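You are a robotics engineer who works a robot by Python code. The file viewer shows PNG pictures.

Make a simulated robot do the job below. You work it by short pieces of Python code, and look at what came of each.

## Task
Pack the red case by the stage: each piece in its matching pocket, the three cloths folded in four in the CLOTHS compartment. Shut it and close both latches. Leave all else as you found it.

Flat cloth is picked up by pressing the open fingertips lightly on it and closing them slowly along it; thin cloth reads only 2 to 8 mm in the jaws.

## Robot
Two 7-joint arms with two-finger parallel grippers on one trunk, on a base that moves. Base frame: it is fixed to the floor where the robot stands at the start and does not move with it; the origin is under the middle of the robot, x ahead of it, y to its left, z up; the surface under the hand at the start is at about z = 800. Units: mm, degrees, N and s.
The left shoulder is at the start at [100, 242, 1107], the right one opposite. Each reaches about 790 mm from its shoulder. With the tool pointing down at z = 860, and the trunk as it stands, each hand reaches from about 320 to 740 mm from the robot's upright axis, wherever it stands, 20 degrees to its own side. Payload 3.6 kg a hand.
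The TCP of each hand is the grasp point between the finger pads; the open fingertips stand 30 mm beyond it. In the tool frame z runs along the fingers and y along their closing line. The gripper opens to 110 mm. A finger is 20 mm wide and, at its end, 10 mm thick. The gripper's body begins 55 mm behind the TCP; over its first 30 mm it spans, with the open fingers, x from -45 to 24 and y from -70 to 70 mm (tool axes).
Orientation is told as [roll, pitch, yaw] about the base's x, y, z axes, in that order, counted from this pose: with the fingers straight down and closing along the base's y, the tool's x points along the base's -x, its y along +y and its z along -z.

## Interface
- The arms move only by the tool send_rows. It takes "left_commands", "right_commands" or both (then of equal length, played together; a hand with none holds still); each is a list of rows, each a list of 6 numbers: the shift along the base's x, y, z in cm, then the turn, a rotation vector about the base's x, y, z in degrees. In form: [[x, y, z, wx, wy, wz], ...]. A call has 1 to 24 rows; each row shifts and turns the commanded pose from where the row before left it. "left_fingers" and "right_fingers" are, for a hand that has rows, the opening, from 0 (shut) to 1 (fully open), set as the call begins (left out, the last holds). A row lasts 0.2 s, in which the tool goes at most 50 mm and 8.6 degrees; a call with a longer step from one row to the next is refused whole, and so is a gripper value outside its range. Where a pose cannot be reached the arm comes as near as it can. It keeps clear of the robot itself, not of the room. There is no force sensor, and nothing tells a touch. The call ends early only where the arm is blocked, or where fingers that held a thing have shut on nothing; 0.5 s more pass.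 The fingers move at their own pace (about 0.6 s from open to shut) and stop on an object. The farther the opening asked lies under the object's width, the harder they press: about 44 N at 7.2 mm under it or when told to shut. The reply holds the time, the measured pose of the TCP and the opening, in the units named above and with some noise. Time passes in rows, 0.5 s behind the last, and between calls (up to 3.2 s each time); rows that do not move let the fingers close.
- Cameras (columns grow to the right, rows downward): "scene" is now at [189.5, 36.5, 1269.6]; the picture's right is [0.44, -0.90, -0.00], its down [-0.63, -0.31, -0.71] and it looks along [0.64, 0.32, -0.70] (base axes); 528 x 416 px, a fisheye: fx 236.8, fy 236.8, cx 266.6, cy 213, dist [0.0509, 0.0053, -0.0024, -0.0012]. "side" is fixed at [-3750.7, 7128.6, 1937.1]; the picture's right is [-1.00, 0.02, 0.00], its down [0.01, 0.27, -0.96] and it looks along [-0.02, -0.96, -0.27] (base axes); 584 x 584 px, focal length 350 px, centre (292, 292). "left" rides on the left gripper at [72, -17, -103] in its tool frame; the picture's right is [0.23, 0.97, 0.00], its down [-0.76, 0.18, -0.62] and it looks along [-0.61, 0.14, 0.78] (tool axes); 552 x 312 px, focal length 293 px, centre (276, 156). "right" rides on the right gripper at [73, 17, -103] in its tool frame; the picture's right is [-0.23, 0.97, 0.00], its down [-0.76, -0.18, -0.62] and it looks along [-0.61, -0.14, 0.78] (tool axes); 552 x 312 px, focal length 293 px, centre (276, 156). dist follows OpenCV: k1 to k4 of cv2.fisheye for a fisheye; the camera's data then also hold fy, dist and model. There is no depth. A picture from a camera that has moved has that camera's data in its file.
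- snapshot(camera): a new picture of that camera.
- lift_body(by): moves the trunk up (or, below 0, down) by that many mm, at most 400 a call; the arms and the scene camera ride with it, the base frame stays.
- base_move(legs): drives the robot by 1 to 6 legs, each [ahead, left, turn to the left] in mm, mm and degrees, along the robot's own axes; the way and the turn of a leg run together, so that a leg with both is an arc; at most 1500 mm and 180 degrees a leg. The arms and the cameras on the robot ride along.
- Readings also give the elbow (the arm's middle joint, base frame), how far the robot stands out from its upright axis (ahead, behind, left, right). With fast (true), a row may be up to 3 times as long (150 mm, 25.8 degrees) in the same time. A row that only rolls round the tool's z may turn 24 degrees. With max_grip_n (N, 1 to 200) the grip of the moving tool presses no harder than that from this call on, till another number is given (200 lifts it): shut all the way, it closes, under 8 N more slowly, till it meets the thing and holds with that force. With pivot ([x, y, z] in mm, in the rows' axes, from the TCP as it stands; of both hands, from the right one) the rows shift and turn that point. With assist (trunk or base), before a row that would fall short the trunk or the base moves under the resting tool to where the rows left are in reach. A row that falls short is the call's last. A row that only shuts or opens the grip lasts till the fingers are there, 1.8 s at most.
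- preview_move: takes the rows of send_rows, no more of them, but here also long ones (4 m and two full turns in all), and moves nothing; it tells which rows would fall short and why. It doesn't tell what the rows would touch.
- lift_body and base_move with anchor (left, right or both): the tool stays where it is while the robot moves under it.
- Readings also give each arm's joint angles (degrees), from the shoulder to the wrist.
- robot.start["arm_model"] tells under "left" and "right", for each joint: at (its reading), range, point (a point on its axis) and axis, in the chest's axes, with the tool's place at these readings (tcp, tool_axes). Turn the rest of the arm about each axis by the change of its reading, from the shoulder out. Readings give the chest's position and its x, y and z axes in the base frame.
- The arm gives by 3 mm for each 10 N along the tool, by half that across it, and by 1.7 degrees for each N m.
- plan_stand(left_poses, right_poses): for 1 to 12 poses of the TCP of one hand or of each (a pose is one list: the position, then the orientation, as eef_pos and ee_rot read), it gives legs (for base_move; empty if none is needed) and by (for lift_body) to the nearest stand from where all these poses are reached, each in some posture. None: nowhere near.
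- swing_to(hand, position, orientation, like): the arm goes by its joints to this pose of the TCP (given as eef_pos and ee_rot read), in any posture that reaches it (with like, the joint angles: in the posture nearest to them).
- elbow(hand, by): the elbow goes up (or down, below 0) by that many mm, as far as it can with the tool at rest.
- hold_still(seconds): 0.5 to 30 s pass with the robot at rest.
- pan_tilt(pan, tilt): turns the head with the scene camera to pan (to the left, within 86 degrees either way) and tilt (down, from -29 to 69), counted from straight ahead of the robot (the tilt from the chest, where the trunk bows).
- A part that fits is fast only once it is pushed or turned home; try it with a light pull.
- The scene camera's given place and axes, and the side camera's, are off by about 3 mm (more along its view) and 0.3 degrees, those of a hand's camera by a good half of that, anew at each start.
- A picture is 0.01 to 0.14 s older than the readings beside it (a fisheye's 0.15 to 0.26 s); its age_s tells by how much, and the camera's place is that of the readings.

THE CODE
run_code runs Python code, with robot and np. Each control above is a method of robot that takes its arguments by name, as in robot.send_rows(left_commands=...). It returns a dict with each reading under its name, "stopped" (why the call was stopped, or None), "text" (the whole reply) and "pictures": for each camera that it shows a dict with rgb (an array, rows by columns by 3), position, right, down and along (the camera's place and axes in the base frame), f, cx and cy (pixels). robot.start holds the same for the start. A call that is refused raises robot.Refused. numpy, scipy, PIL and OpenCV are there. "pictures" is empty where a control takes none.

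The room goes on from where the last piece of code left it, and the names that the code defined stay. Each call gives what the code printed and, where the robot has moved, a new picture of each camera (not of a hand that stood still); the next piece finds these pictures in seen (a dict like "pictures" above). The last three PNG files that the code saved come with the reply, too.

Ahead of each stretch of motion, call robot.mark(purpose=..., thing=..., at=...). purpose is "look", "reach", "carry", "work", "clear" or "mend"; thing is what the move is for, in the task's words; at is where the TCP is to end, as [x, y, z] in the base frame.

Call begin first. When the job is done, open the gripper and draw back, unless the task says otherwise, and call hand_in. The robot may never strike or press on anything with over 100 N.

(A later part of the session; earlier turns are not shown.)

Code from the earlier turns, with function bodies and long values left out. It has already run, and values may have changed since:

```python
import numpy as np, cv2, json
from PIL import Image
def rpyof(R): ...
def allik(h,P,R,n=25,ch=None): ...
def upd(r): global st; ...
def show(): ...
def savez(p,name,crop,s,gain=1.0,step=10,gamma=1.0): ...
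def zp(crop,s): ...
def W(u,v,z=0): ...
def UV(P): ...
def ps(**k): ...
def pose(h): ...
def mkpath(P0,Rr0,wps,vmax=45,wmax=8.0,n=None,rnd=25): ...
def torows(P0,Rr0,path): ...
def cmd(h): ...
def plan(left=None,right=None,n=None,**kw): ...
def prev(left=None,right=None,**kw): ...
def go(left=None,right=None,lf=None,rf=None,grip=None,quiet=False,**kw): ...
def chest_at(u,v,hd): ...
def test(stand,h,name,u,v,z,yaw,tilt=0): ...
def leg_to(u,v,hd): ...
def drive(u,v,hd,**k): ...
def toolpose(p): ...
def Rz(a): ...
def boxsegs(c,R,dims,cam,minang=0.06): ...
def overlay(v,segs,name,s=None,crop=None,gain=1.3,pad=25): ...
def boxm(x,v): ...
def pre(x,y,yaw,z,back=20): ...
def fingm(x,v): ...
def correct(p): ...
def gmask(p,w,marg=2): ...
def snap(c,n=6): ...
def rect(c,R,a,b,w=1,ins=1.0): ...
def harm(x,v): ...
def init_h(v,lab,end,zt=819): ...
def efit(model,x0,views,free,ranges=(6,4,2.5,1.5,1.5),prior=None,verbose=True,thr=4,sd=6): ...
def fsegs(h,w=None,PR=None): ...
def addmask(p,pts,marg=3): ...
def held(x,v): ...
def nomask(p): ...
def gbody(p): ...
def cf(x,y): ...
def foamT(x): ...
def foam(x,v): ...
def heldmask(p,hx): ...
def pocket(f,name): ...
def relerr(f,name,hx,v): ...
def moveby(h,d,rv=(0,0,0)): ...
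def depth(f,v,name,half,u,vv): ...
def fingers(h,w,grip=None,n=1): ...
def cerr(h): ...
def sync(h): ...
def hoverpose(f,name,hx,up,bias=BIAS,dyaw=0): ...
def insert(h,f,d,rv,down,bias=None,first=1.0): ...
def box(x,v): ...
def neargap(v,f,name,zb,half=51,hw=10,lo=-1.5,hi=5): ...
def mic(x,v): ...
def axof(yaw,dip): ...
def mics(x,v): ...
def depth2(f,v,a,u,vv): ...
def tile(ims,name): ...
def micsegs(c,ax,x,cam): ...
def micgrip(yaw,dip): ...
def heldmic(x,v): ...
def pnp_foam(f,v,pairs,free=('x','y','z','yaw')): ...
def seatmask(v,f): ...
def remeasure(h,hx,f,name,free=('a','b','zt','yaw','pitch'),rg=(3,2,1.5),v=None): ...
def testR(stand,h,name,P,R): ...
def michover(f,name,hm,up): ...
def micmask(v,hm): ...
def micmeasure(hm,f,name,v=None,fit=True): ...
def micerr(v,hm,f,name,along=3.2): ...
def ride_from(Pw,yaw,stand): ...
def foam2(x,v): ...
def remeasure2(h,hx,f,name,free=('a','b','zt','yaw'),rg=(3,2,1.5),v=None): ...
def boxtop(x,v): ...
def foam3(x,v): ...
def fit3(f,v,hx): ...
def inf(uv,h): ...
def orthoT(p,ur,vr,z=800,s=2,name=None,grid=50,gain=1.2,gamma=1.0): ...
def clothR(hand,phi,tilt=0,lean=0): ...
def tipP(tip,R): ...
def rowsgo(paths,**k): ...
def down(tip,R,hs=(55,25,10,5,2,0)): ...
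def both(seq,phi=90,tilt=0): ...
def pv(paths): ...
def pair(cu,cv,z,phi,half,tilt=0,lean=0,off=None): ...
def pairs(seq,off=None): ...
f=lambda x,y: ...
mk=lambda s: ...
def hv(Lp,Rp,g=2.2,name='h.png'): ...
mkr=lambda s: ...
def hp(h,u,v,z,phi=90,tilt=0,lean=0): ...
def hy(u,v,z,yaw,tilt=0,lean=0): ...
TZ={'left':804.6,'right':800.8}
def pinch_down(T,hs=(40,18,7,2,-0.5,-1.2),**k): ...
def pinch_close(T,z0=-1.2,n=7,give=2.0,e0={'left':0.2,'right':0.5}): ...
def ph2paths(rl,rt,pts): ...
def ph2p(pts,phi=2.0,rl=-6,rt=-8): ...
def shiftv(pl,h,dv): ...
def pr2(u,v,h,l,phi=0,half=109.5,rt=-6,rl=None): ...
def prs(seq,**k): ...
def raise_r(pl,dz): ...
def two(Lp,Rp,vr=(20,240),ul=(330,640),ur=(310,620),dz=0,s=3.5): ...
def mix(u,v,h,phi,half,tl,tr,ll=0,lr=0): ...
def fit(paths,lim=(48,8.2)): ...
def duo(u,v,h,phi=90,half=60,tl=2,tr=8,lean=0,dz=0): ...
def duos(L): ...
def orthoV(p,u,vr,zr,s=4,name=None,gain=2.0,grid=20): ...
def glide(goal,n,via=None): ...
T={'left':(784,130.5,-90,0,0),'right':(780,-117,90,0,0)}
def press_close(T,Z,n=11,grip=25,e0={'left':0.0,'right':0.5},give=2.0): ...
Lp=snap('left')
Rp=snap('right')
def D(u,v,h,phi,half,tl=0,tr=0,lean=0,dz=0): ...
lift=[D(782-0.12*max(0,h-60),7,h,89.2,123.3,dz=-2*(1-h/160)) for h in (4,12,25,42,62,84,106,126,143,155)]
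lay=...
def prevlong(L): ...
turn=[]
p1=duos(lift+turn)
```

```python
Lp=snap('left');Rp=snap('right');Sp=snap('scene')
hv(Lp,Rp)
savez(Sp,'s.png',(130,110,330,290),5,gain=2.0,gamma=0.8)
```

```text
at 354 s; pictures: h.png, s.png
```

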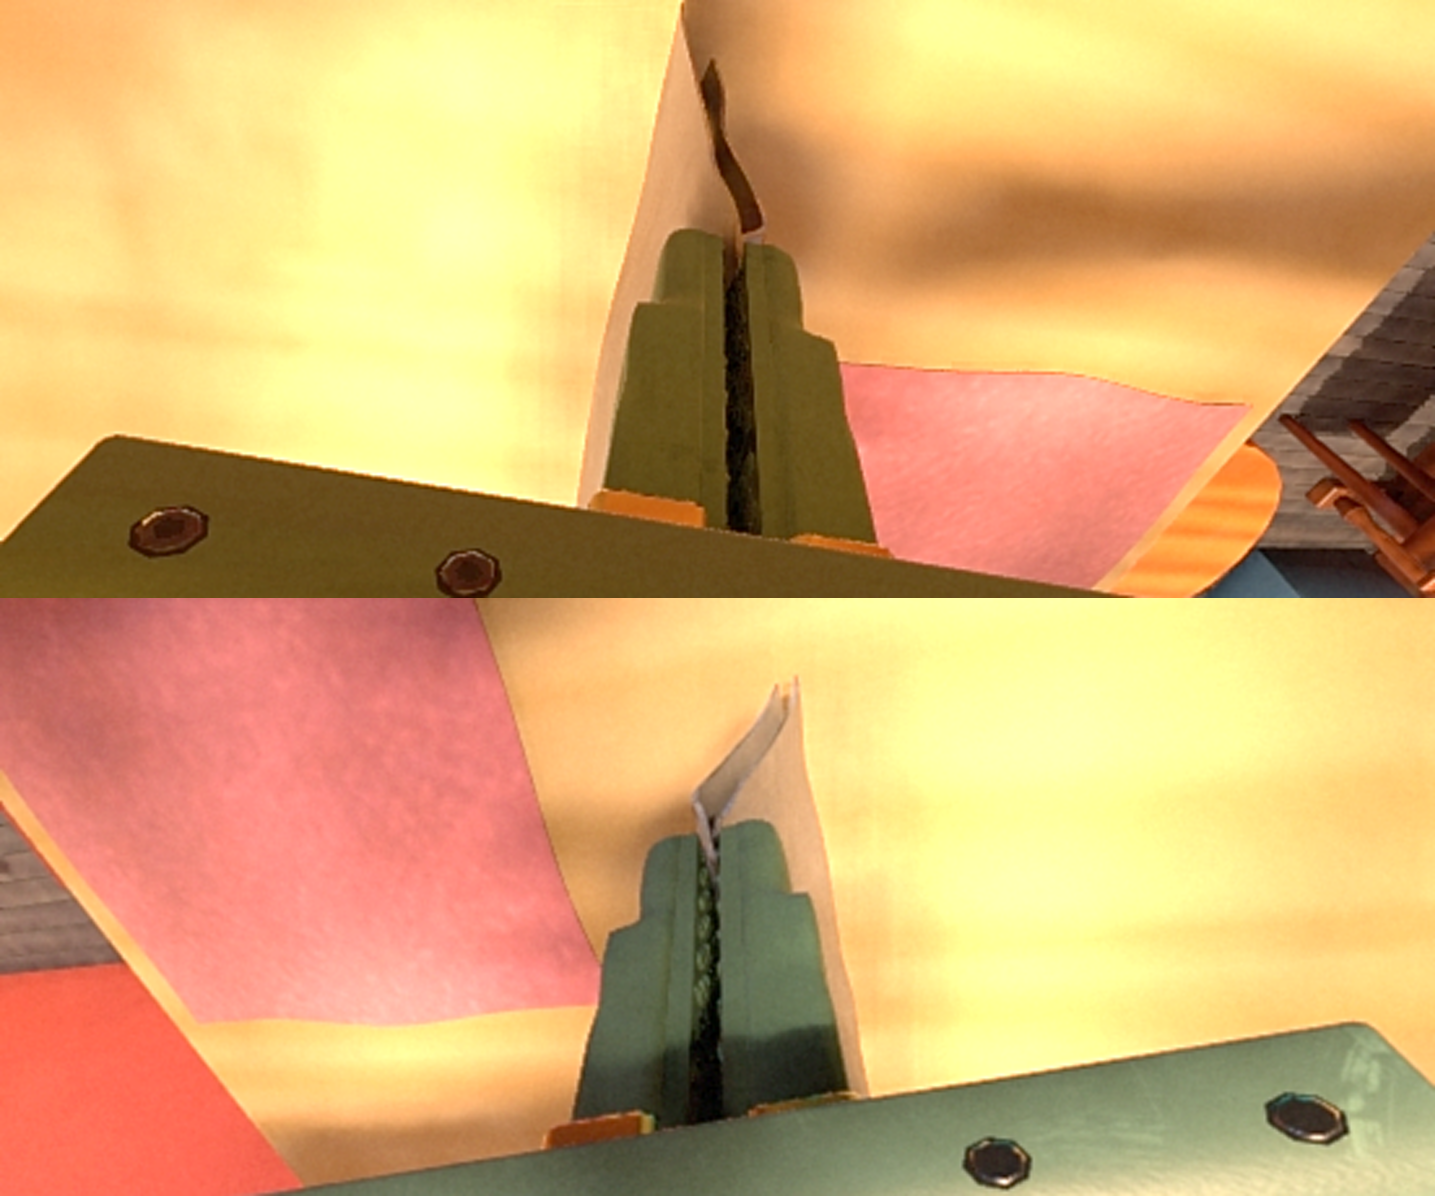

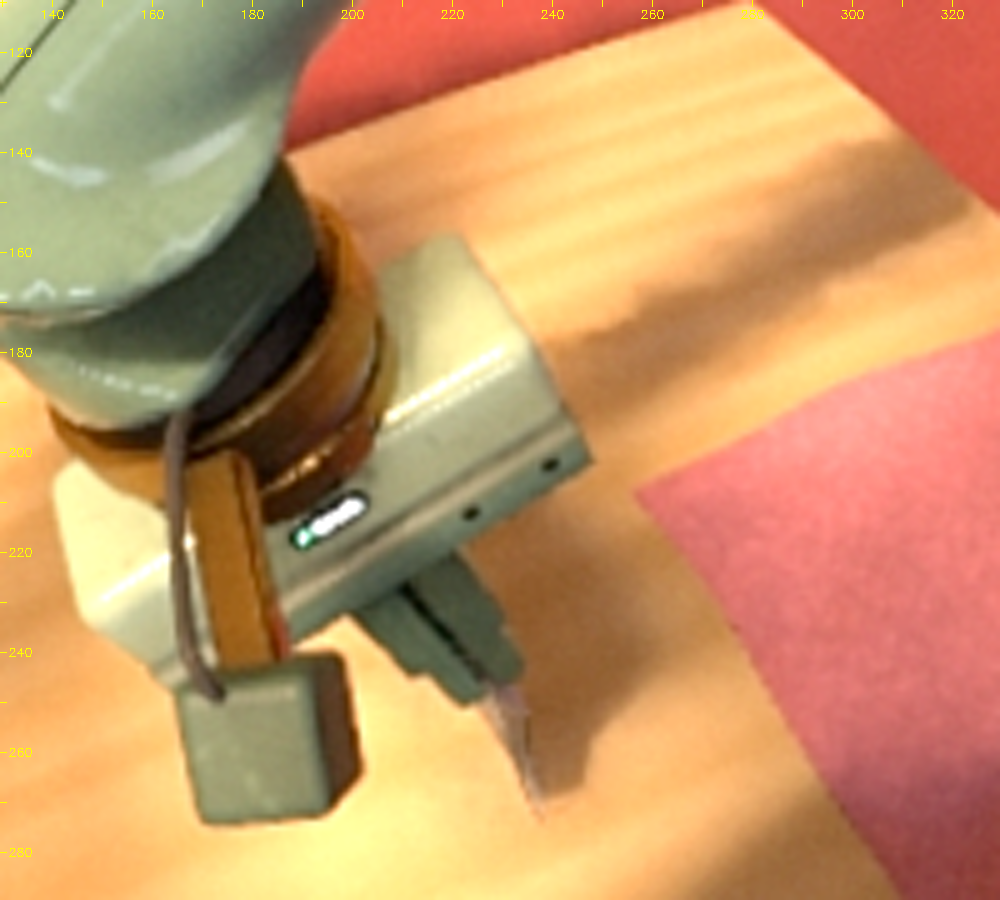

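```python
lay=[D(600,v,h,0,121.8,0,-4,l) for v,h,l in [(-42,134,-12),(-34,126,-12),(-23,120,-12),(-10,114,-13),(4,107,-14),(18,98,-15),(32,87,-16),(46,75,-17),(60,62,-18),(74,49,-18),(87,37,-18),(98,26,-18),(107,17,-18),(113,11,-18)]]
pl=duos(lay)
if pv(pl): rowsgo(pl)
Lp=snap('left');Rp=snap('right')
two(Lp,Rp,vr=(-50,180),ul=(600,780),ur=(430,610))
hv(Lp,Rp)
```

```text
every row is in reach
left [722.4 123.1 843.8] err [ 0.8  0.7 -0.3] w 2.6 q [76, 25, -63, 80, 108, -103, -100] 357.4
right [480.5 122.9 840.5] err [0.3 0.6 0.2] w 2.4 q [108, -20, -111, 85, 137, -103, 133] 357.4
at 357 s; pictures: scene, right, left, side, a.png, h.png
```

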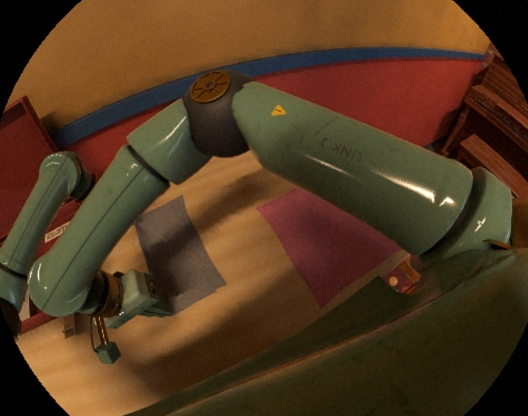

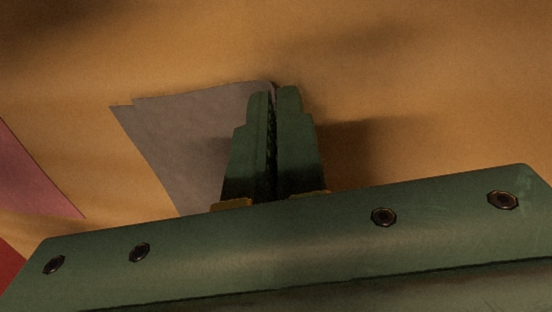

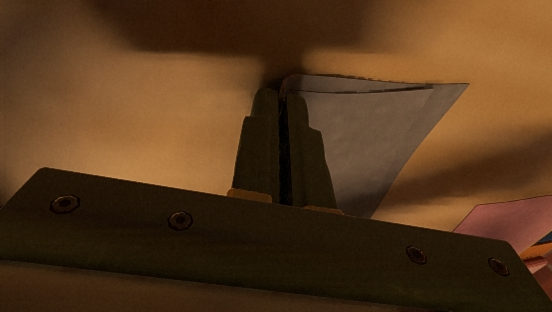

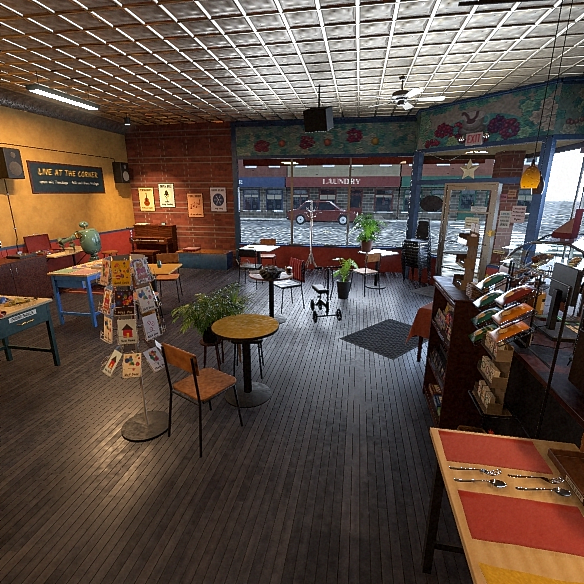

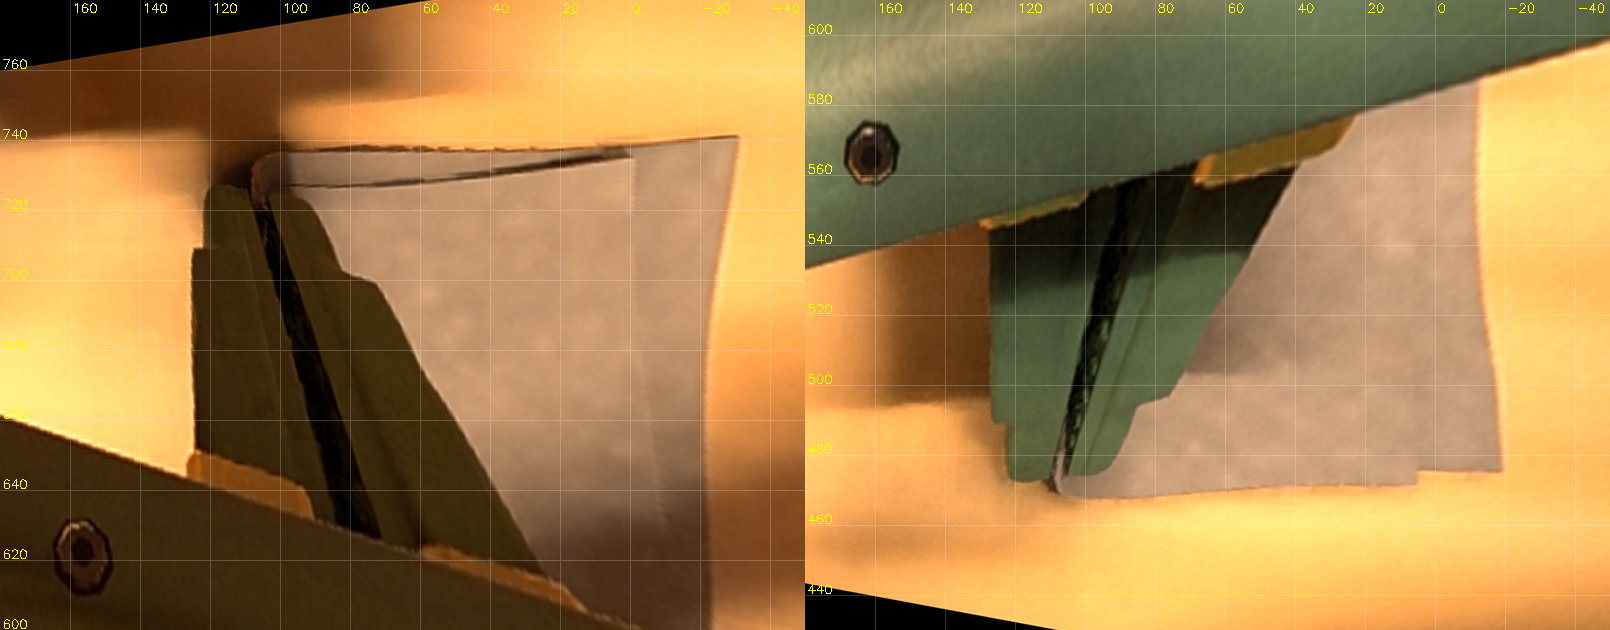

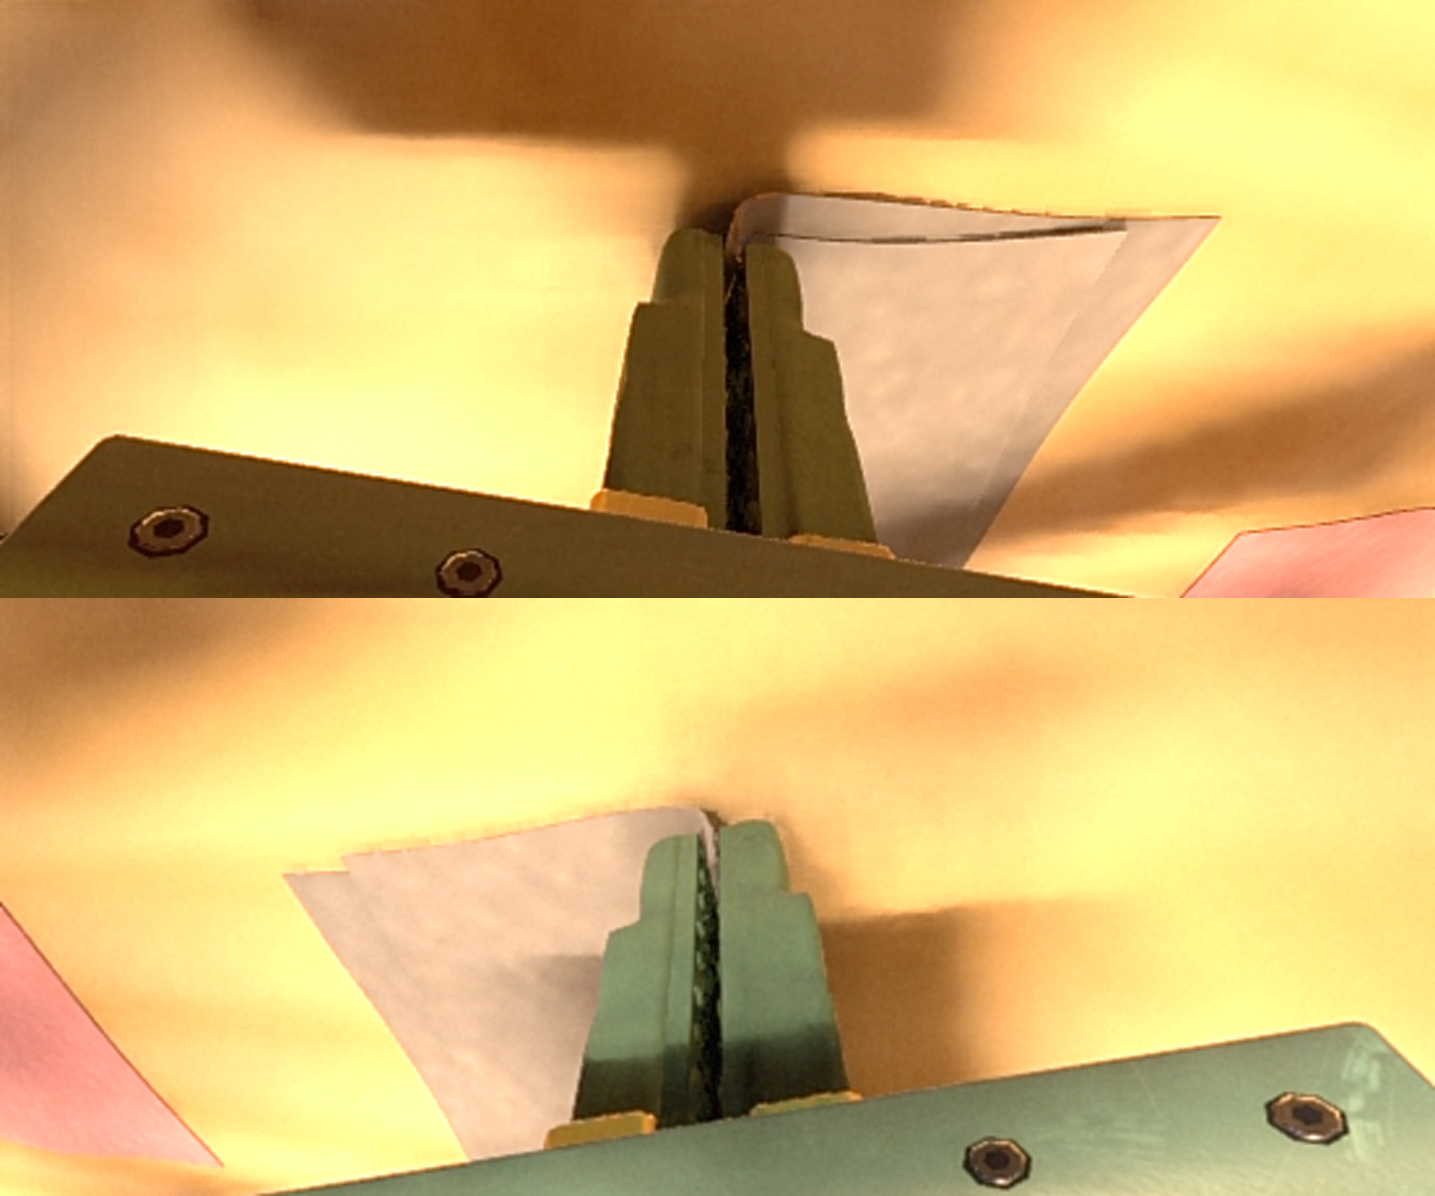

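```python
robot.mark(purpose='clear',thing='grey cloth',at=W(600,125,880).tolist())
a=D(600,113,11,0,121.8,0,-4,-18)
rowsgo({h:[a[h]]*2 for h in a},left_fingers=20/110,right_fingers=20/110)
robot.mark(purpose='reach',thing='grey cloth (second fold)',at=W(602,55,890).tolist())
L=[D(600,v,h,0,121.8,0,-4,l) for v,h,l in [(117,17,-18),(122,28,-17),(125,44,-15)]]
for k in range(1,14):
    t=k/13;s=0.6*t+0.4*(3*t*t-2*t**3)
    L.append(D(600+2*s,125-70*s,44+22*min(1,3*s)-6*s,90*s,121.8-42*s,8*s,-4+14*s,-15*(1-min(1,1.3*s))))
pl=duos(L)
if pv(pl):
    rowsgo({h:pl[h][:3] for h in pl})
    rowsgo({h:pl[h][3:] for h in pl},left_fingers=60/110,right_fingers=60/110)
Lp=snap('left');Rp=snap('right')
two(Lp,Rp,vr=(-50,180),ul=(450,760),ur=(450,760))
hv(Lp,Rp)
```

```text
left [722.1 122.8 843.1] err [ 0.4  0.5 -1. ] w 20.6 q [76, 25, -63, 80, 108, -104, -100] 358.1
right [480.7 123.2 840.8] err [0.6 0.8 0.5] w 20.4 q [108, -20, -111, 85, 137, -103, 133] 358.1
every row is in reach
left [722.4 133.8 877.4] err [ 0.8  0.9 -0.2] w 20.6 q [81, 26, -65, 82, 113, -109, -95] 359.2
right [480.8 133.8 874.5] err [0.7 0.9 0.8] w 20.4 q [108, -18, -104, 86, 138, -107, 136] 359.2
left [602.5 139.9 894.2] err [ 0.7  0.8 -0.1] w 59.5 q [95, 38, -86, 114, 118, -101, 16] 363.3
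right [602.5 -29.6 890.6] err [0.6 0.3 0.3] w 60.4 q [84, 27, -74, 109, 115, -112, 25] 363.3
at 363 s; pictures: scene, right, left, side, a.png, h.png
```

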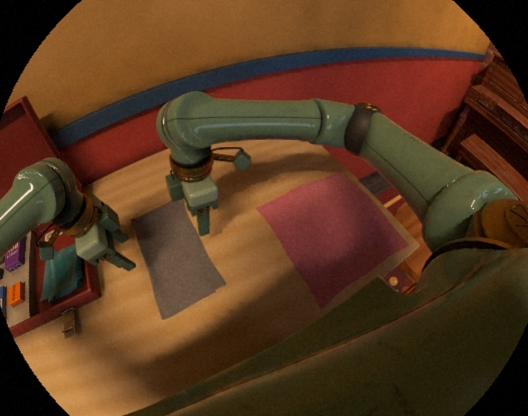

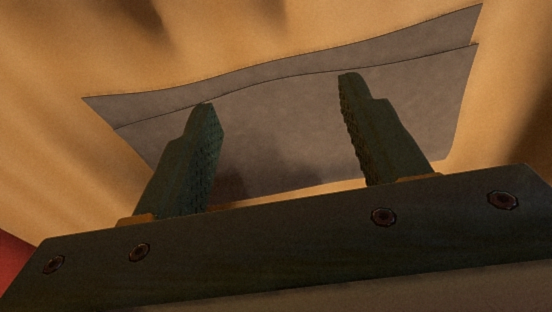

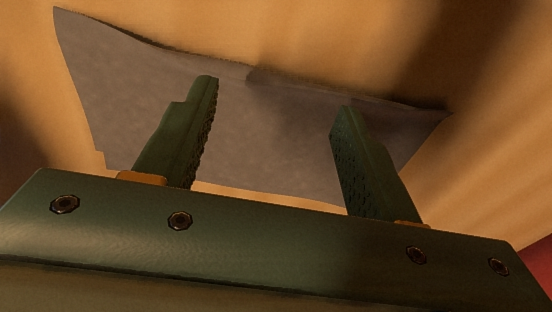

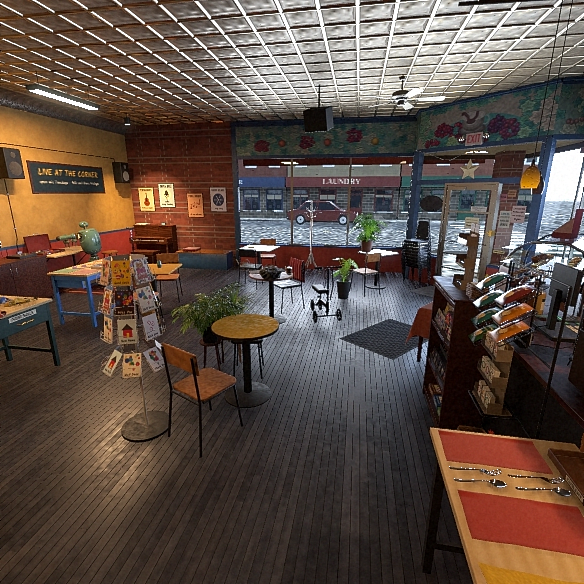

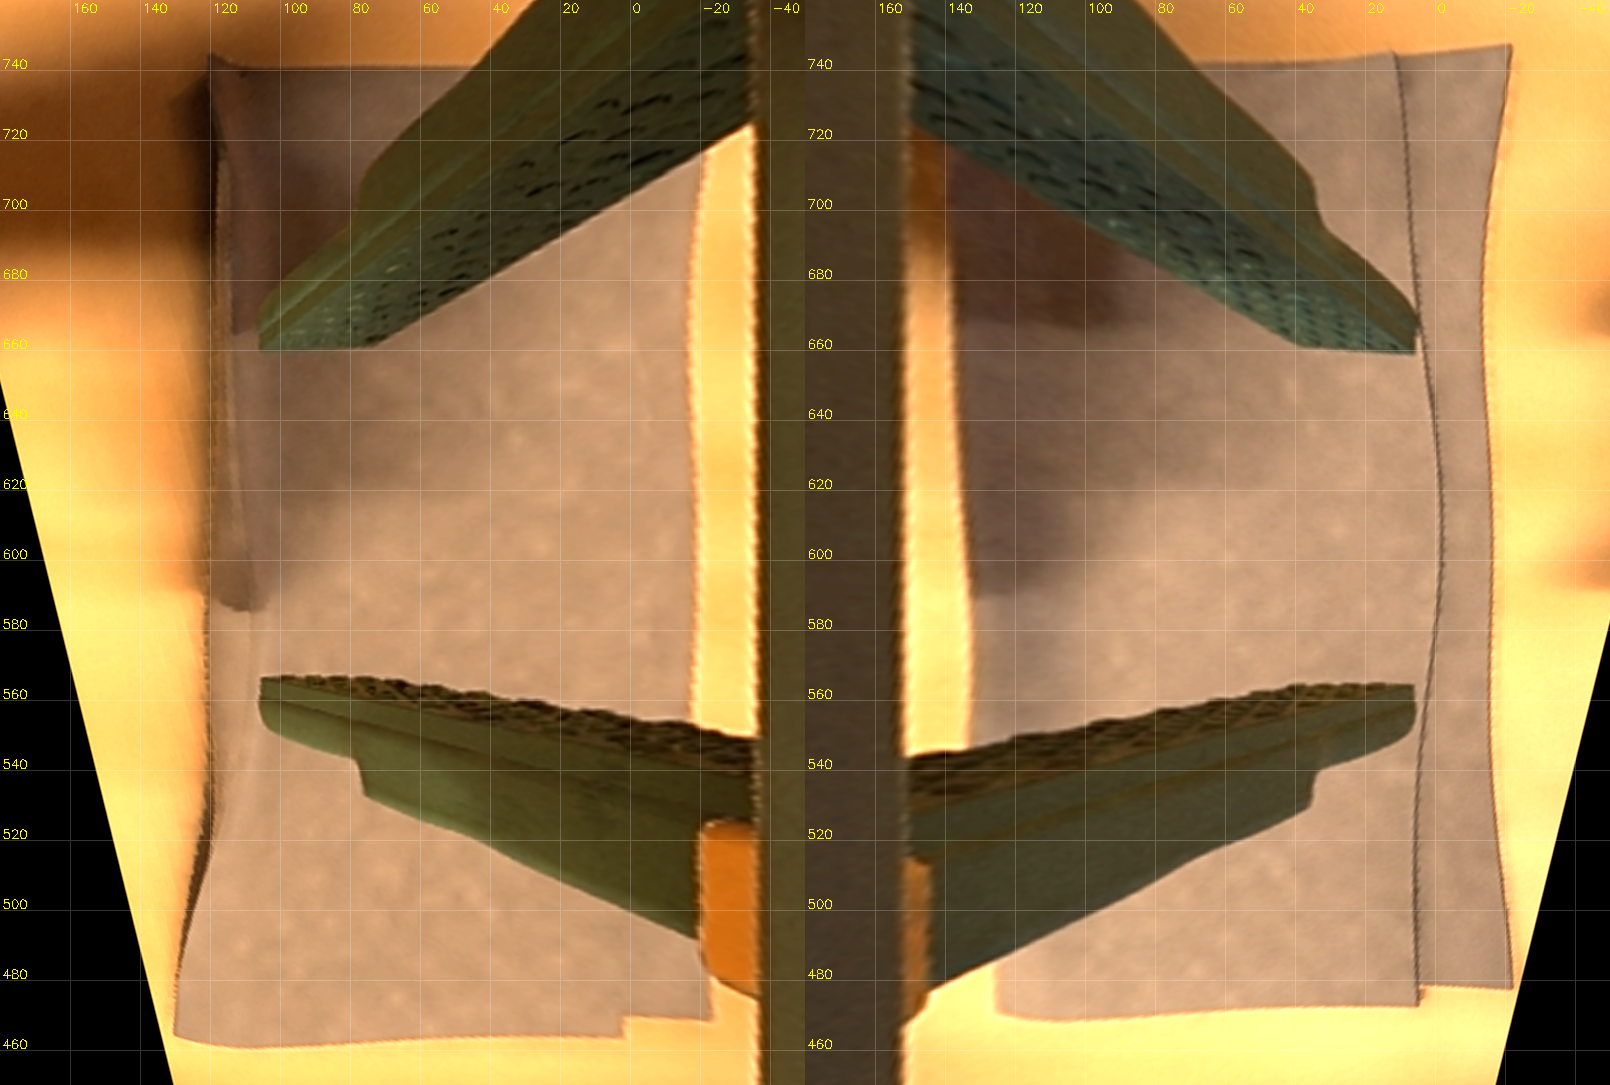

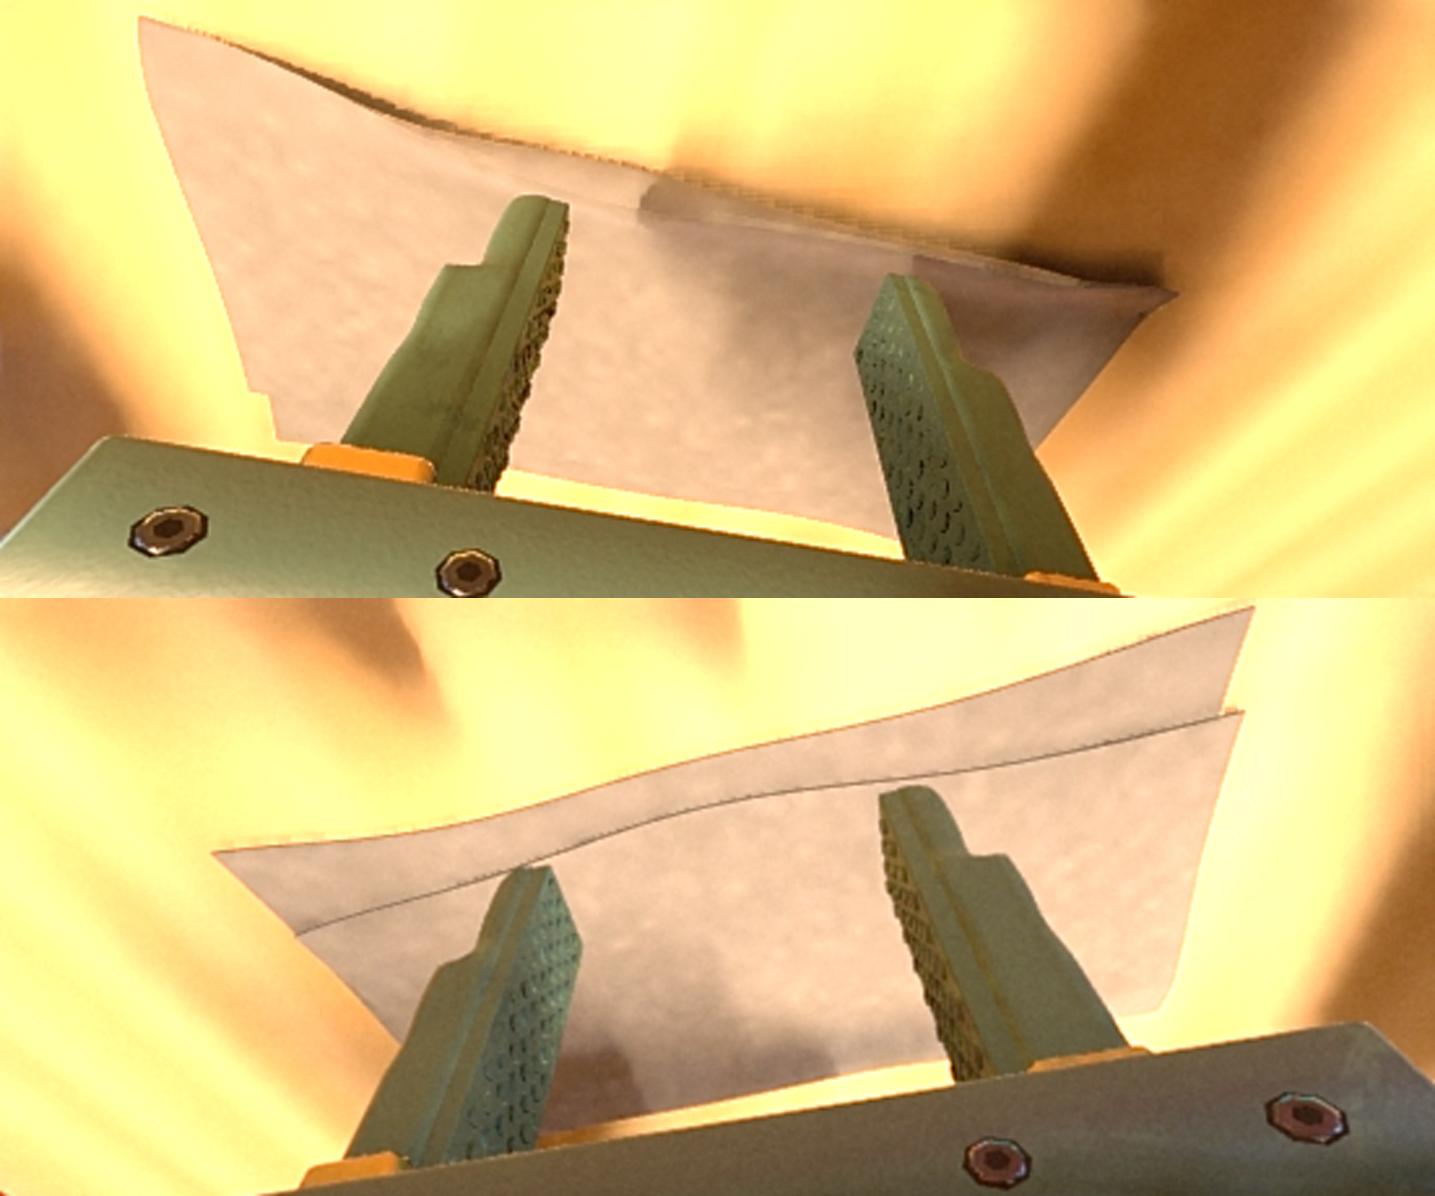

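```python
T={'left':(602,106,-90,8,0),'right':(610,-16,90,0,0)}
pl=glide({h:hy(t[0],t[1],TZ[h]+(14 if h=='left' else 8),*t[2:]) for h,t in T.items()},4)
if pv(pl):
    rowsgo(pl,left_fingers=56/110,right_fingers=56/110)
    Lp=snap('left');Rp=snap('right')
    a=orthoT(Lp,(540,680),(60,160),z=804,s=7,grid=10,gain=1.6);b=orthoT(Rp,(540,680),(-50,50),z=800,s=7,grid=10,gain=1.6)
    Image.fromarray(np.hstack([a,b])).save('a.png')
```

```text
every row is in reach
left [601.5 110.5 848.2] err [-0.4  0.4 -0.1] w 56.4 q [90, 33, -88, 110, 109, -97, 16] 364.6
right [610.8 -15.7 838.9] err [0.9 0.2 0.1] w 56.4 q [83, 19, -81, 100, 111, -117, 27] 364.6
at 365 s; pictures: scene, right, left, side, a.png
```

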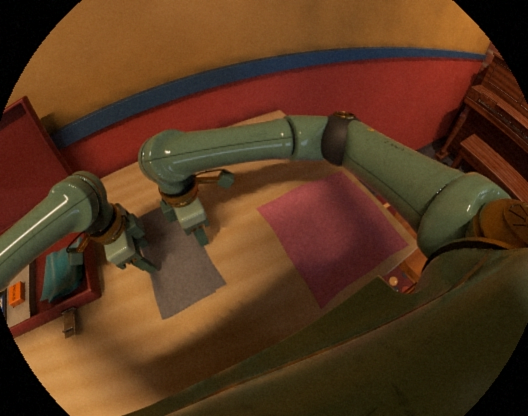

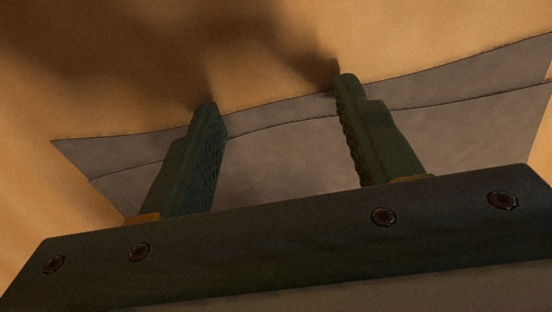

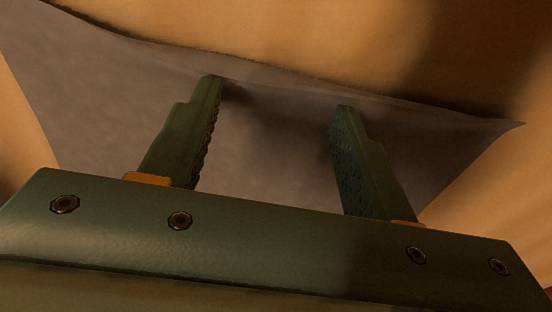

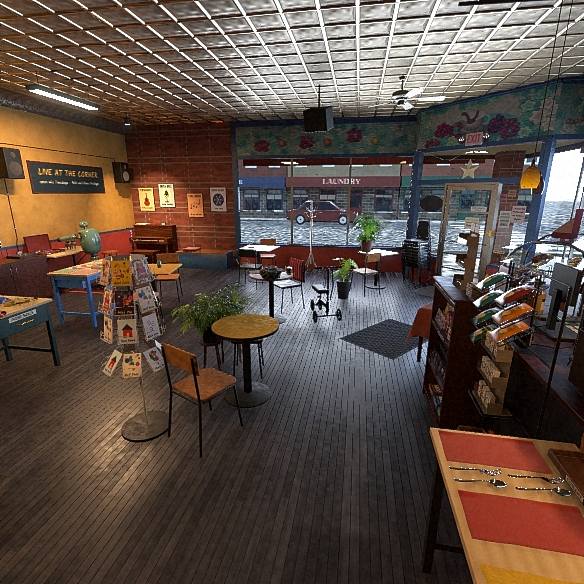

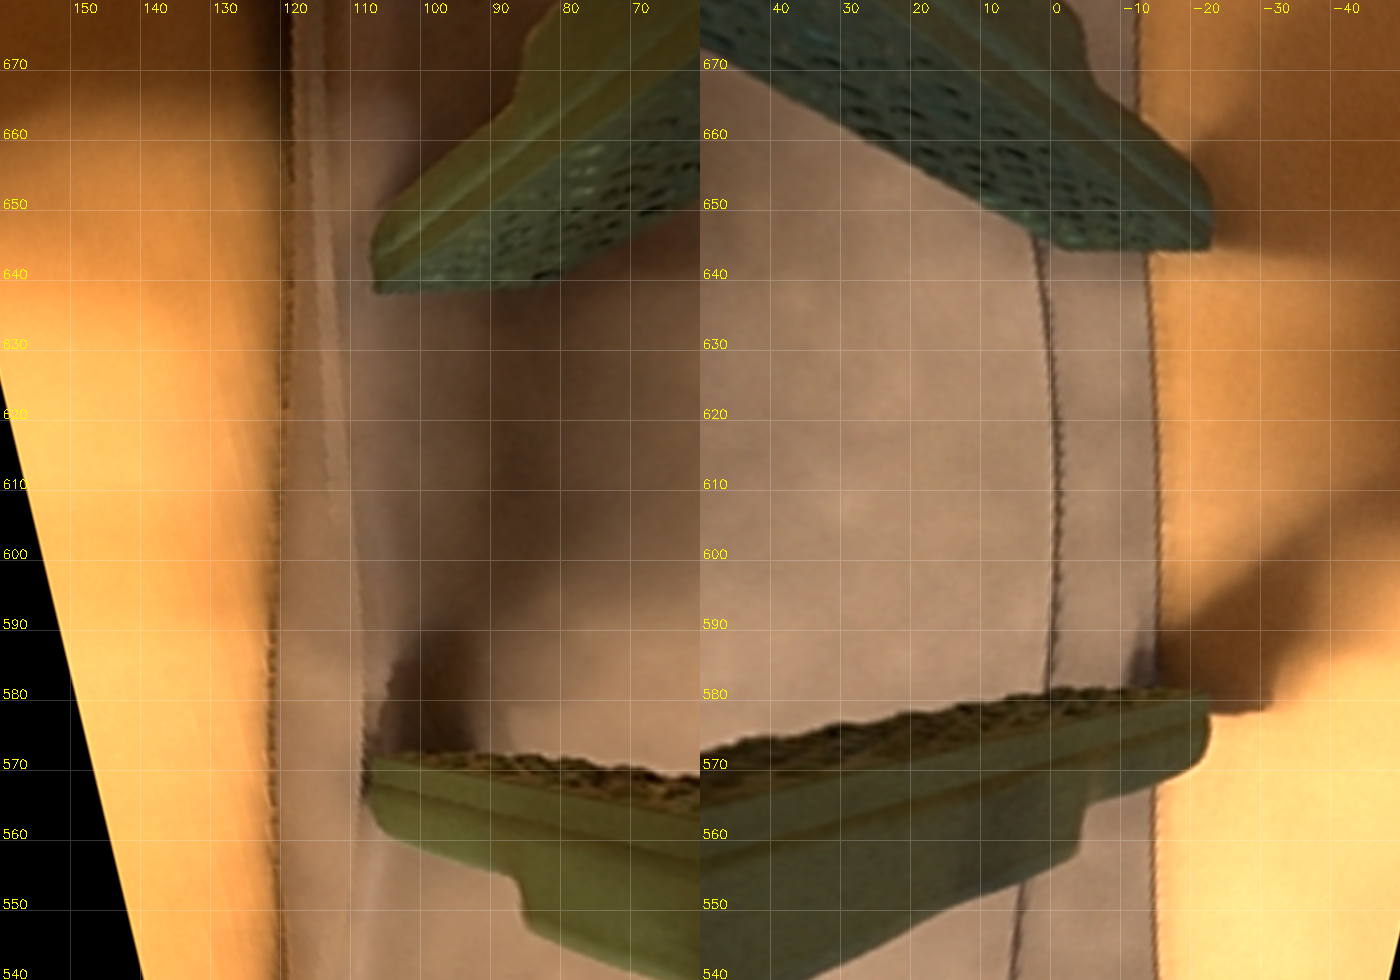

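```python
T={'left':(602,107,-90,8,0),'right':(610,-13.7,90,0,0)}
hs={'left':(9,4.5,1.5,-0.2),'right':(4,1,-1.2,-2.4)}
rowsgo({h:[hy(t[0],t[1],TZ[h]+z,*t[2:]) for z in hs[h]] for h,t in T.items()})
Lp=snap('left');Rp=snap('right')
a=orthoT(Lp,(540,680),(60,160),z=804,s=7,grid=10,gain=1.6);b=orthoT(Rp,(540,680),(-50,50),z=800,s=7,grid=10,gain=1.6)
Image.fromarray(np.hstack([a,b])).save('a.png')
```

```text
left [601.9 111.8 836.2] err [0.  0.6 2.1] w 56.4 q [88, 33, -88, 109, 107, -96, 15] 365.6
right [610.2 -12.9 829.7] err [0.3 0.7 1.3] w 56.4 q [82, 18, -81, 99, 109, -116, 26] 365.6
at 366 s; pictures: scene, right, left, side, a.png
```

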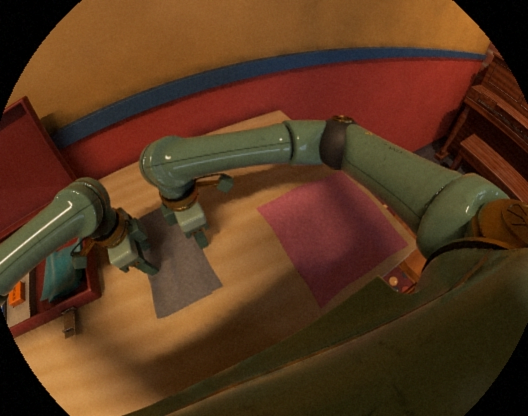

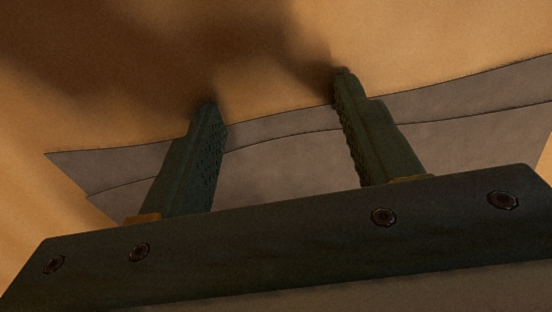

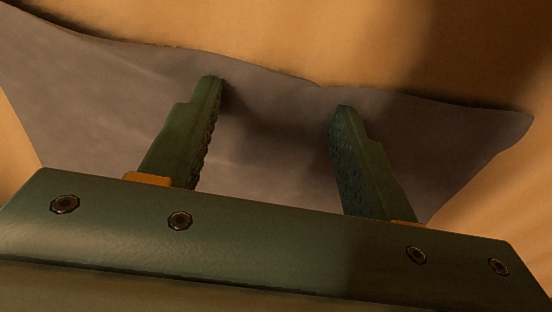

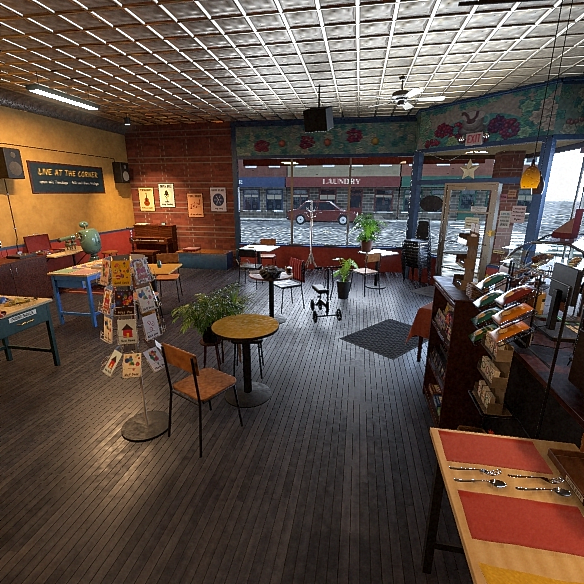

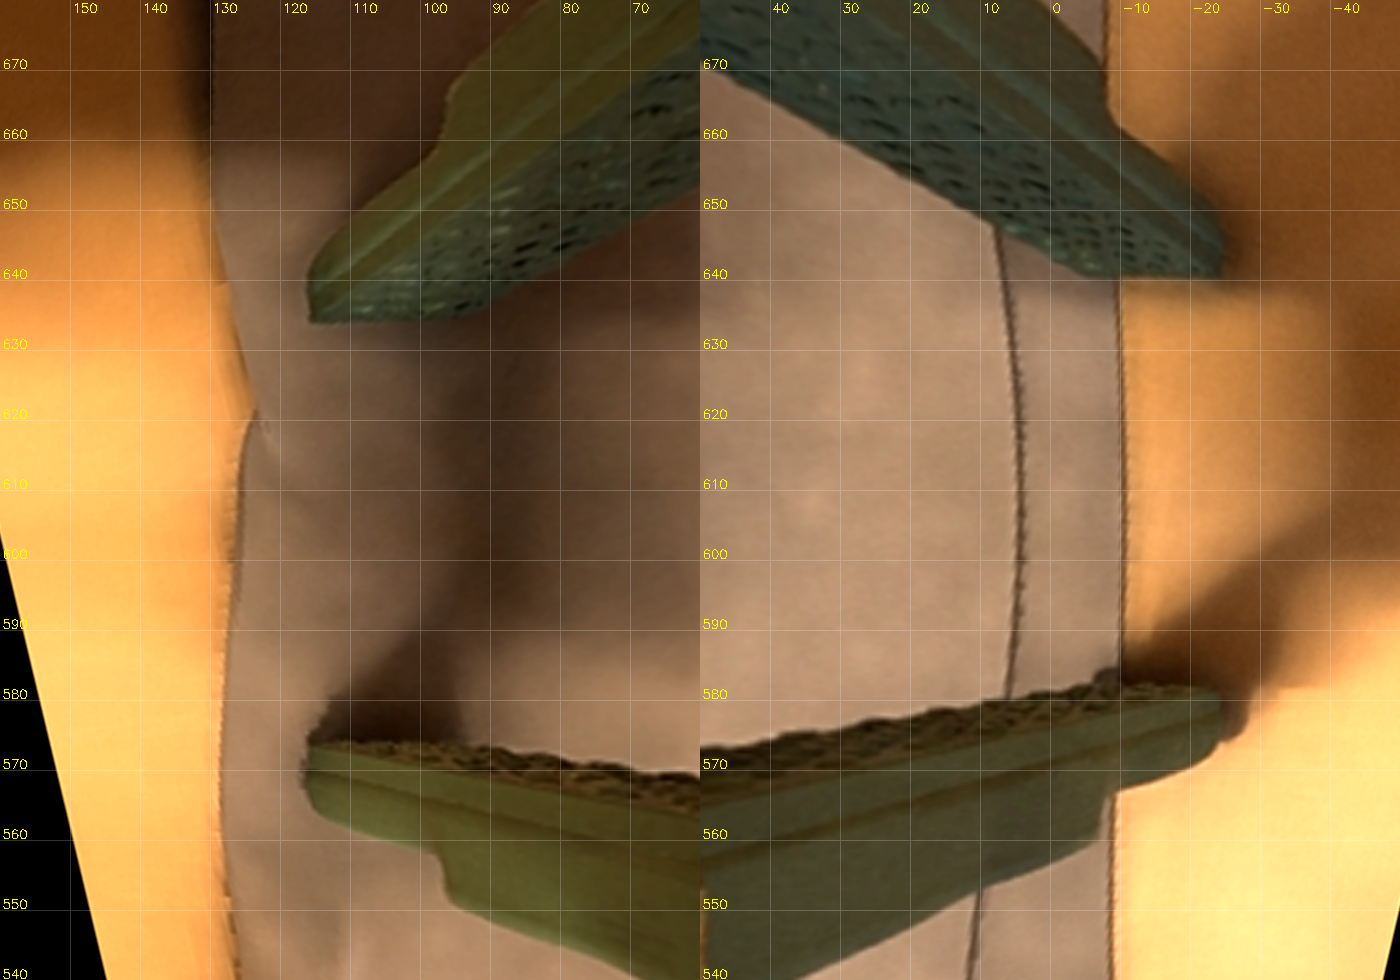

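```python
zr=TZ['right']
rowsgo({'right':[hy(610,-13,zr+2.5,90),hy(610,-8.6,zr+2.5,90),hy(610,-8.2,zr-1.0,90),hy(610,-8.2,zr-3.2,90)]})
T={'left':(602,107,-90,8,0),'right':(610,-8.2,90,0,0)}
Lp=snap('left');Rp=snap('right')
a=orthoT(Lp,(540,680),(60,160),z=804,s=7,grid=10,gain=1.6);b=orthoT(Rp,(540,680),(-50,50),z=800,s=7,grid=10,gain=1.6)
Image.fromarray(np.hstack([a,b])).save('a.png')
```

```text
right [610.4  -7.3 829.6] err [0.6 0.8 2. ] w 56.4 q [82, 17, -82, 98, 109, -116, 26] 366.6
at 367 s; pictures: scene, right, side, a.png
```

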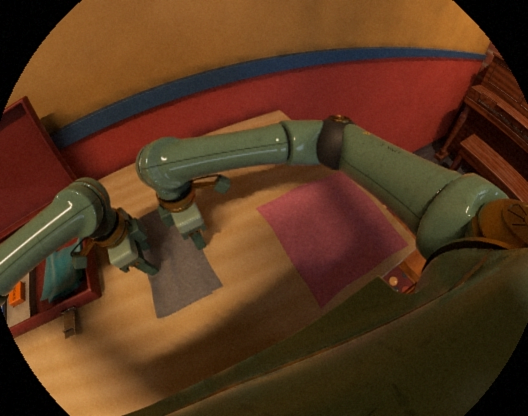

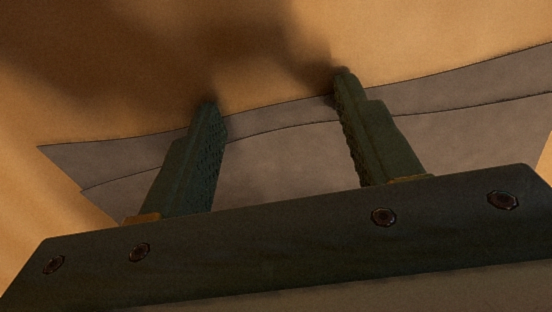

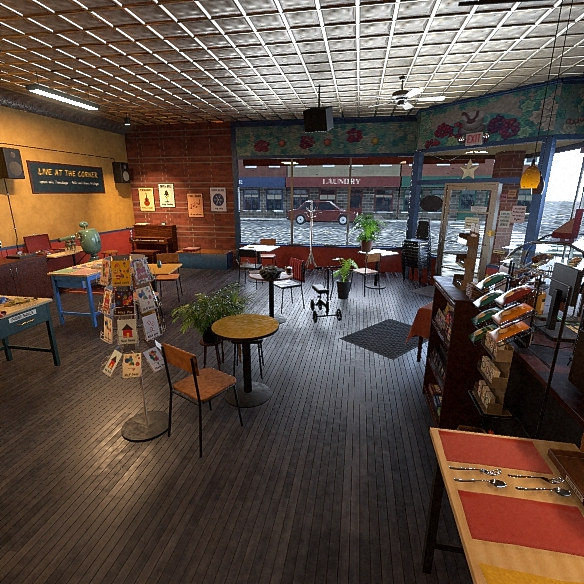

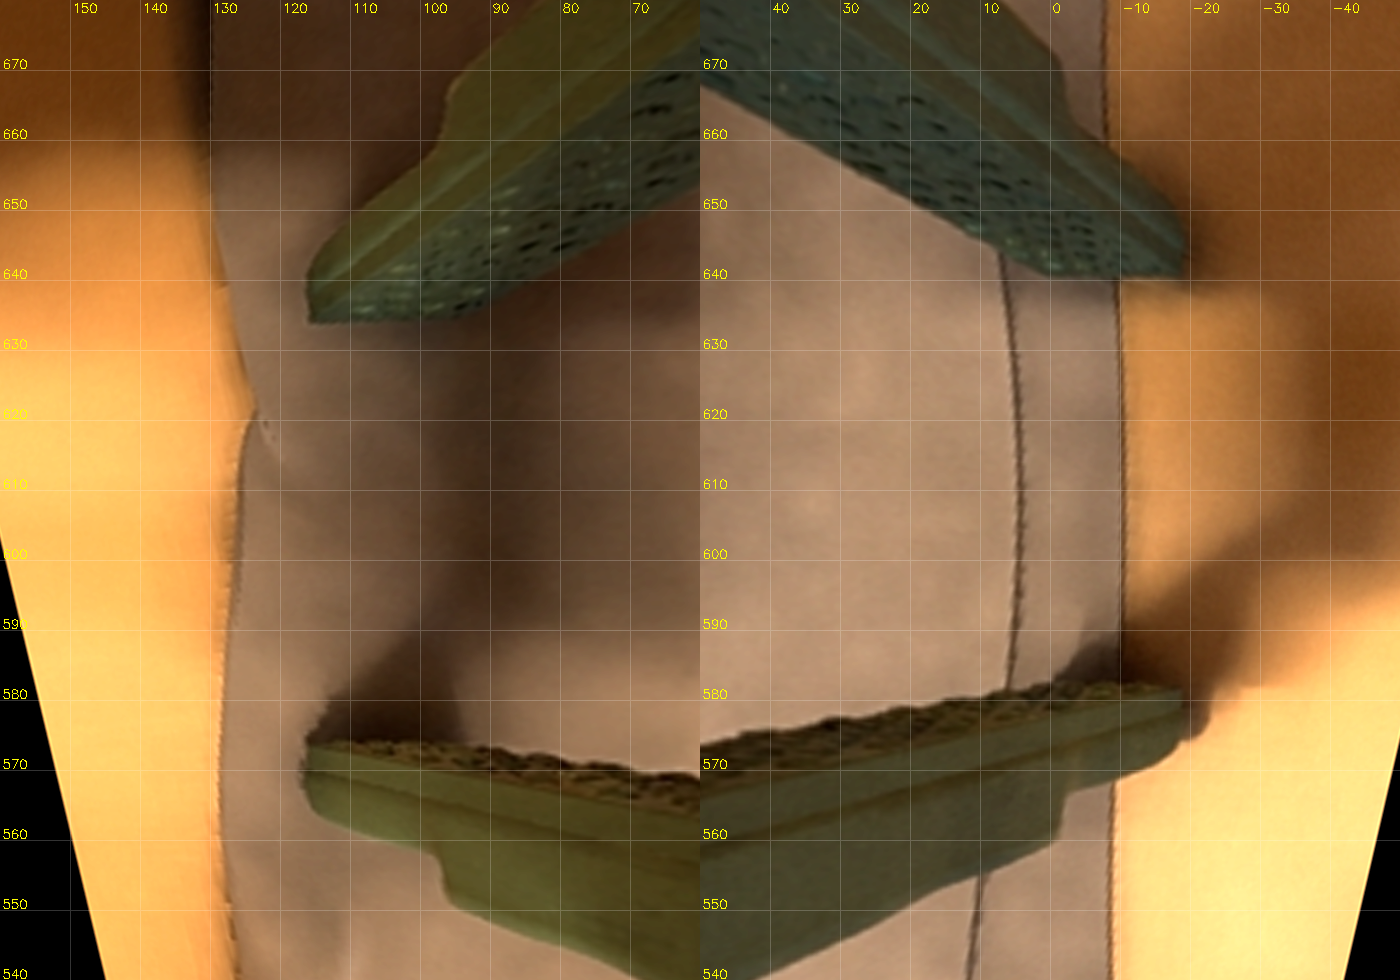

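```python
robot.mark(purpose='work',thing='grey cloth (second fold)',at=W(606,50,832).tolist())
Z={'left':TZ['left']-0.3,'right':TZ['right']-3.5}
rowsgo({h:[hy(t[0],t[1],Z[h],*t[2:])]*14 for h,t in T.items()},left_fingers=0,right_fingers=0,max_grip_n=7.5)
Lp=snap('left');Rp=snap('right');hv(Lp,Rp,name='h0.png')
Z={'left':TZ['left']+2.2,'right':TZ['right']-1.0}
rowsgo({h:[hy(t[0],t[1],Z[h],*t[2:])]*4 for h,t in T.items()},left_fingers=0,right_fingers=0,max_grip_n=35)
Lp=snap('left');Rp=snap('right');hv(Lp,Rp)
```

```text
left [602.  111.8 836.6] err [0.1 0.6 2.6] w 3.2 q [88, 33, -88, 109, 107, -96, 16] 373.1
right [610.3  -7.2 829.6] err [0.5 0.9 2.3] w 2.7 q [82, 18, -82, 98, 109, -115, 26] 373.1
left [601.7 112.2 836.8] err [-0.1  1.1  0.3] w 2.7 q [88, 33, -88, 110, 107, -96, 16] 374.0
right [610.7  -7.6 830.2] err [0.8 0.4 0.4] w 2.2 q [82, 18, -82, 98, 110, -116, 27] 374.0
at 374 s; pictures: scene, right, left, side, h0.png, h.png
```

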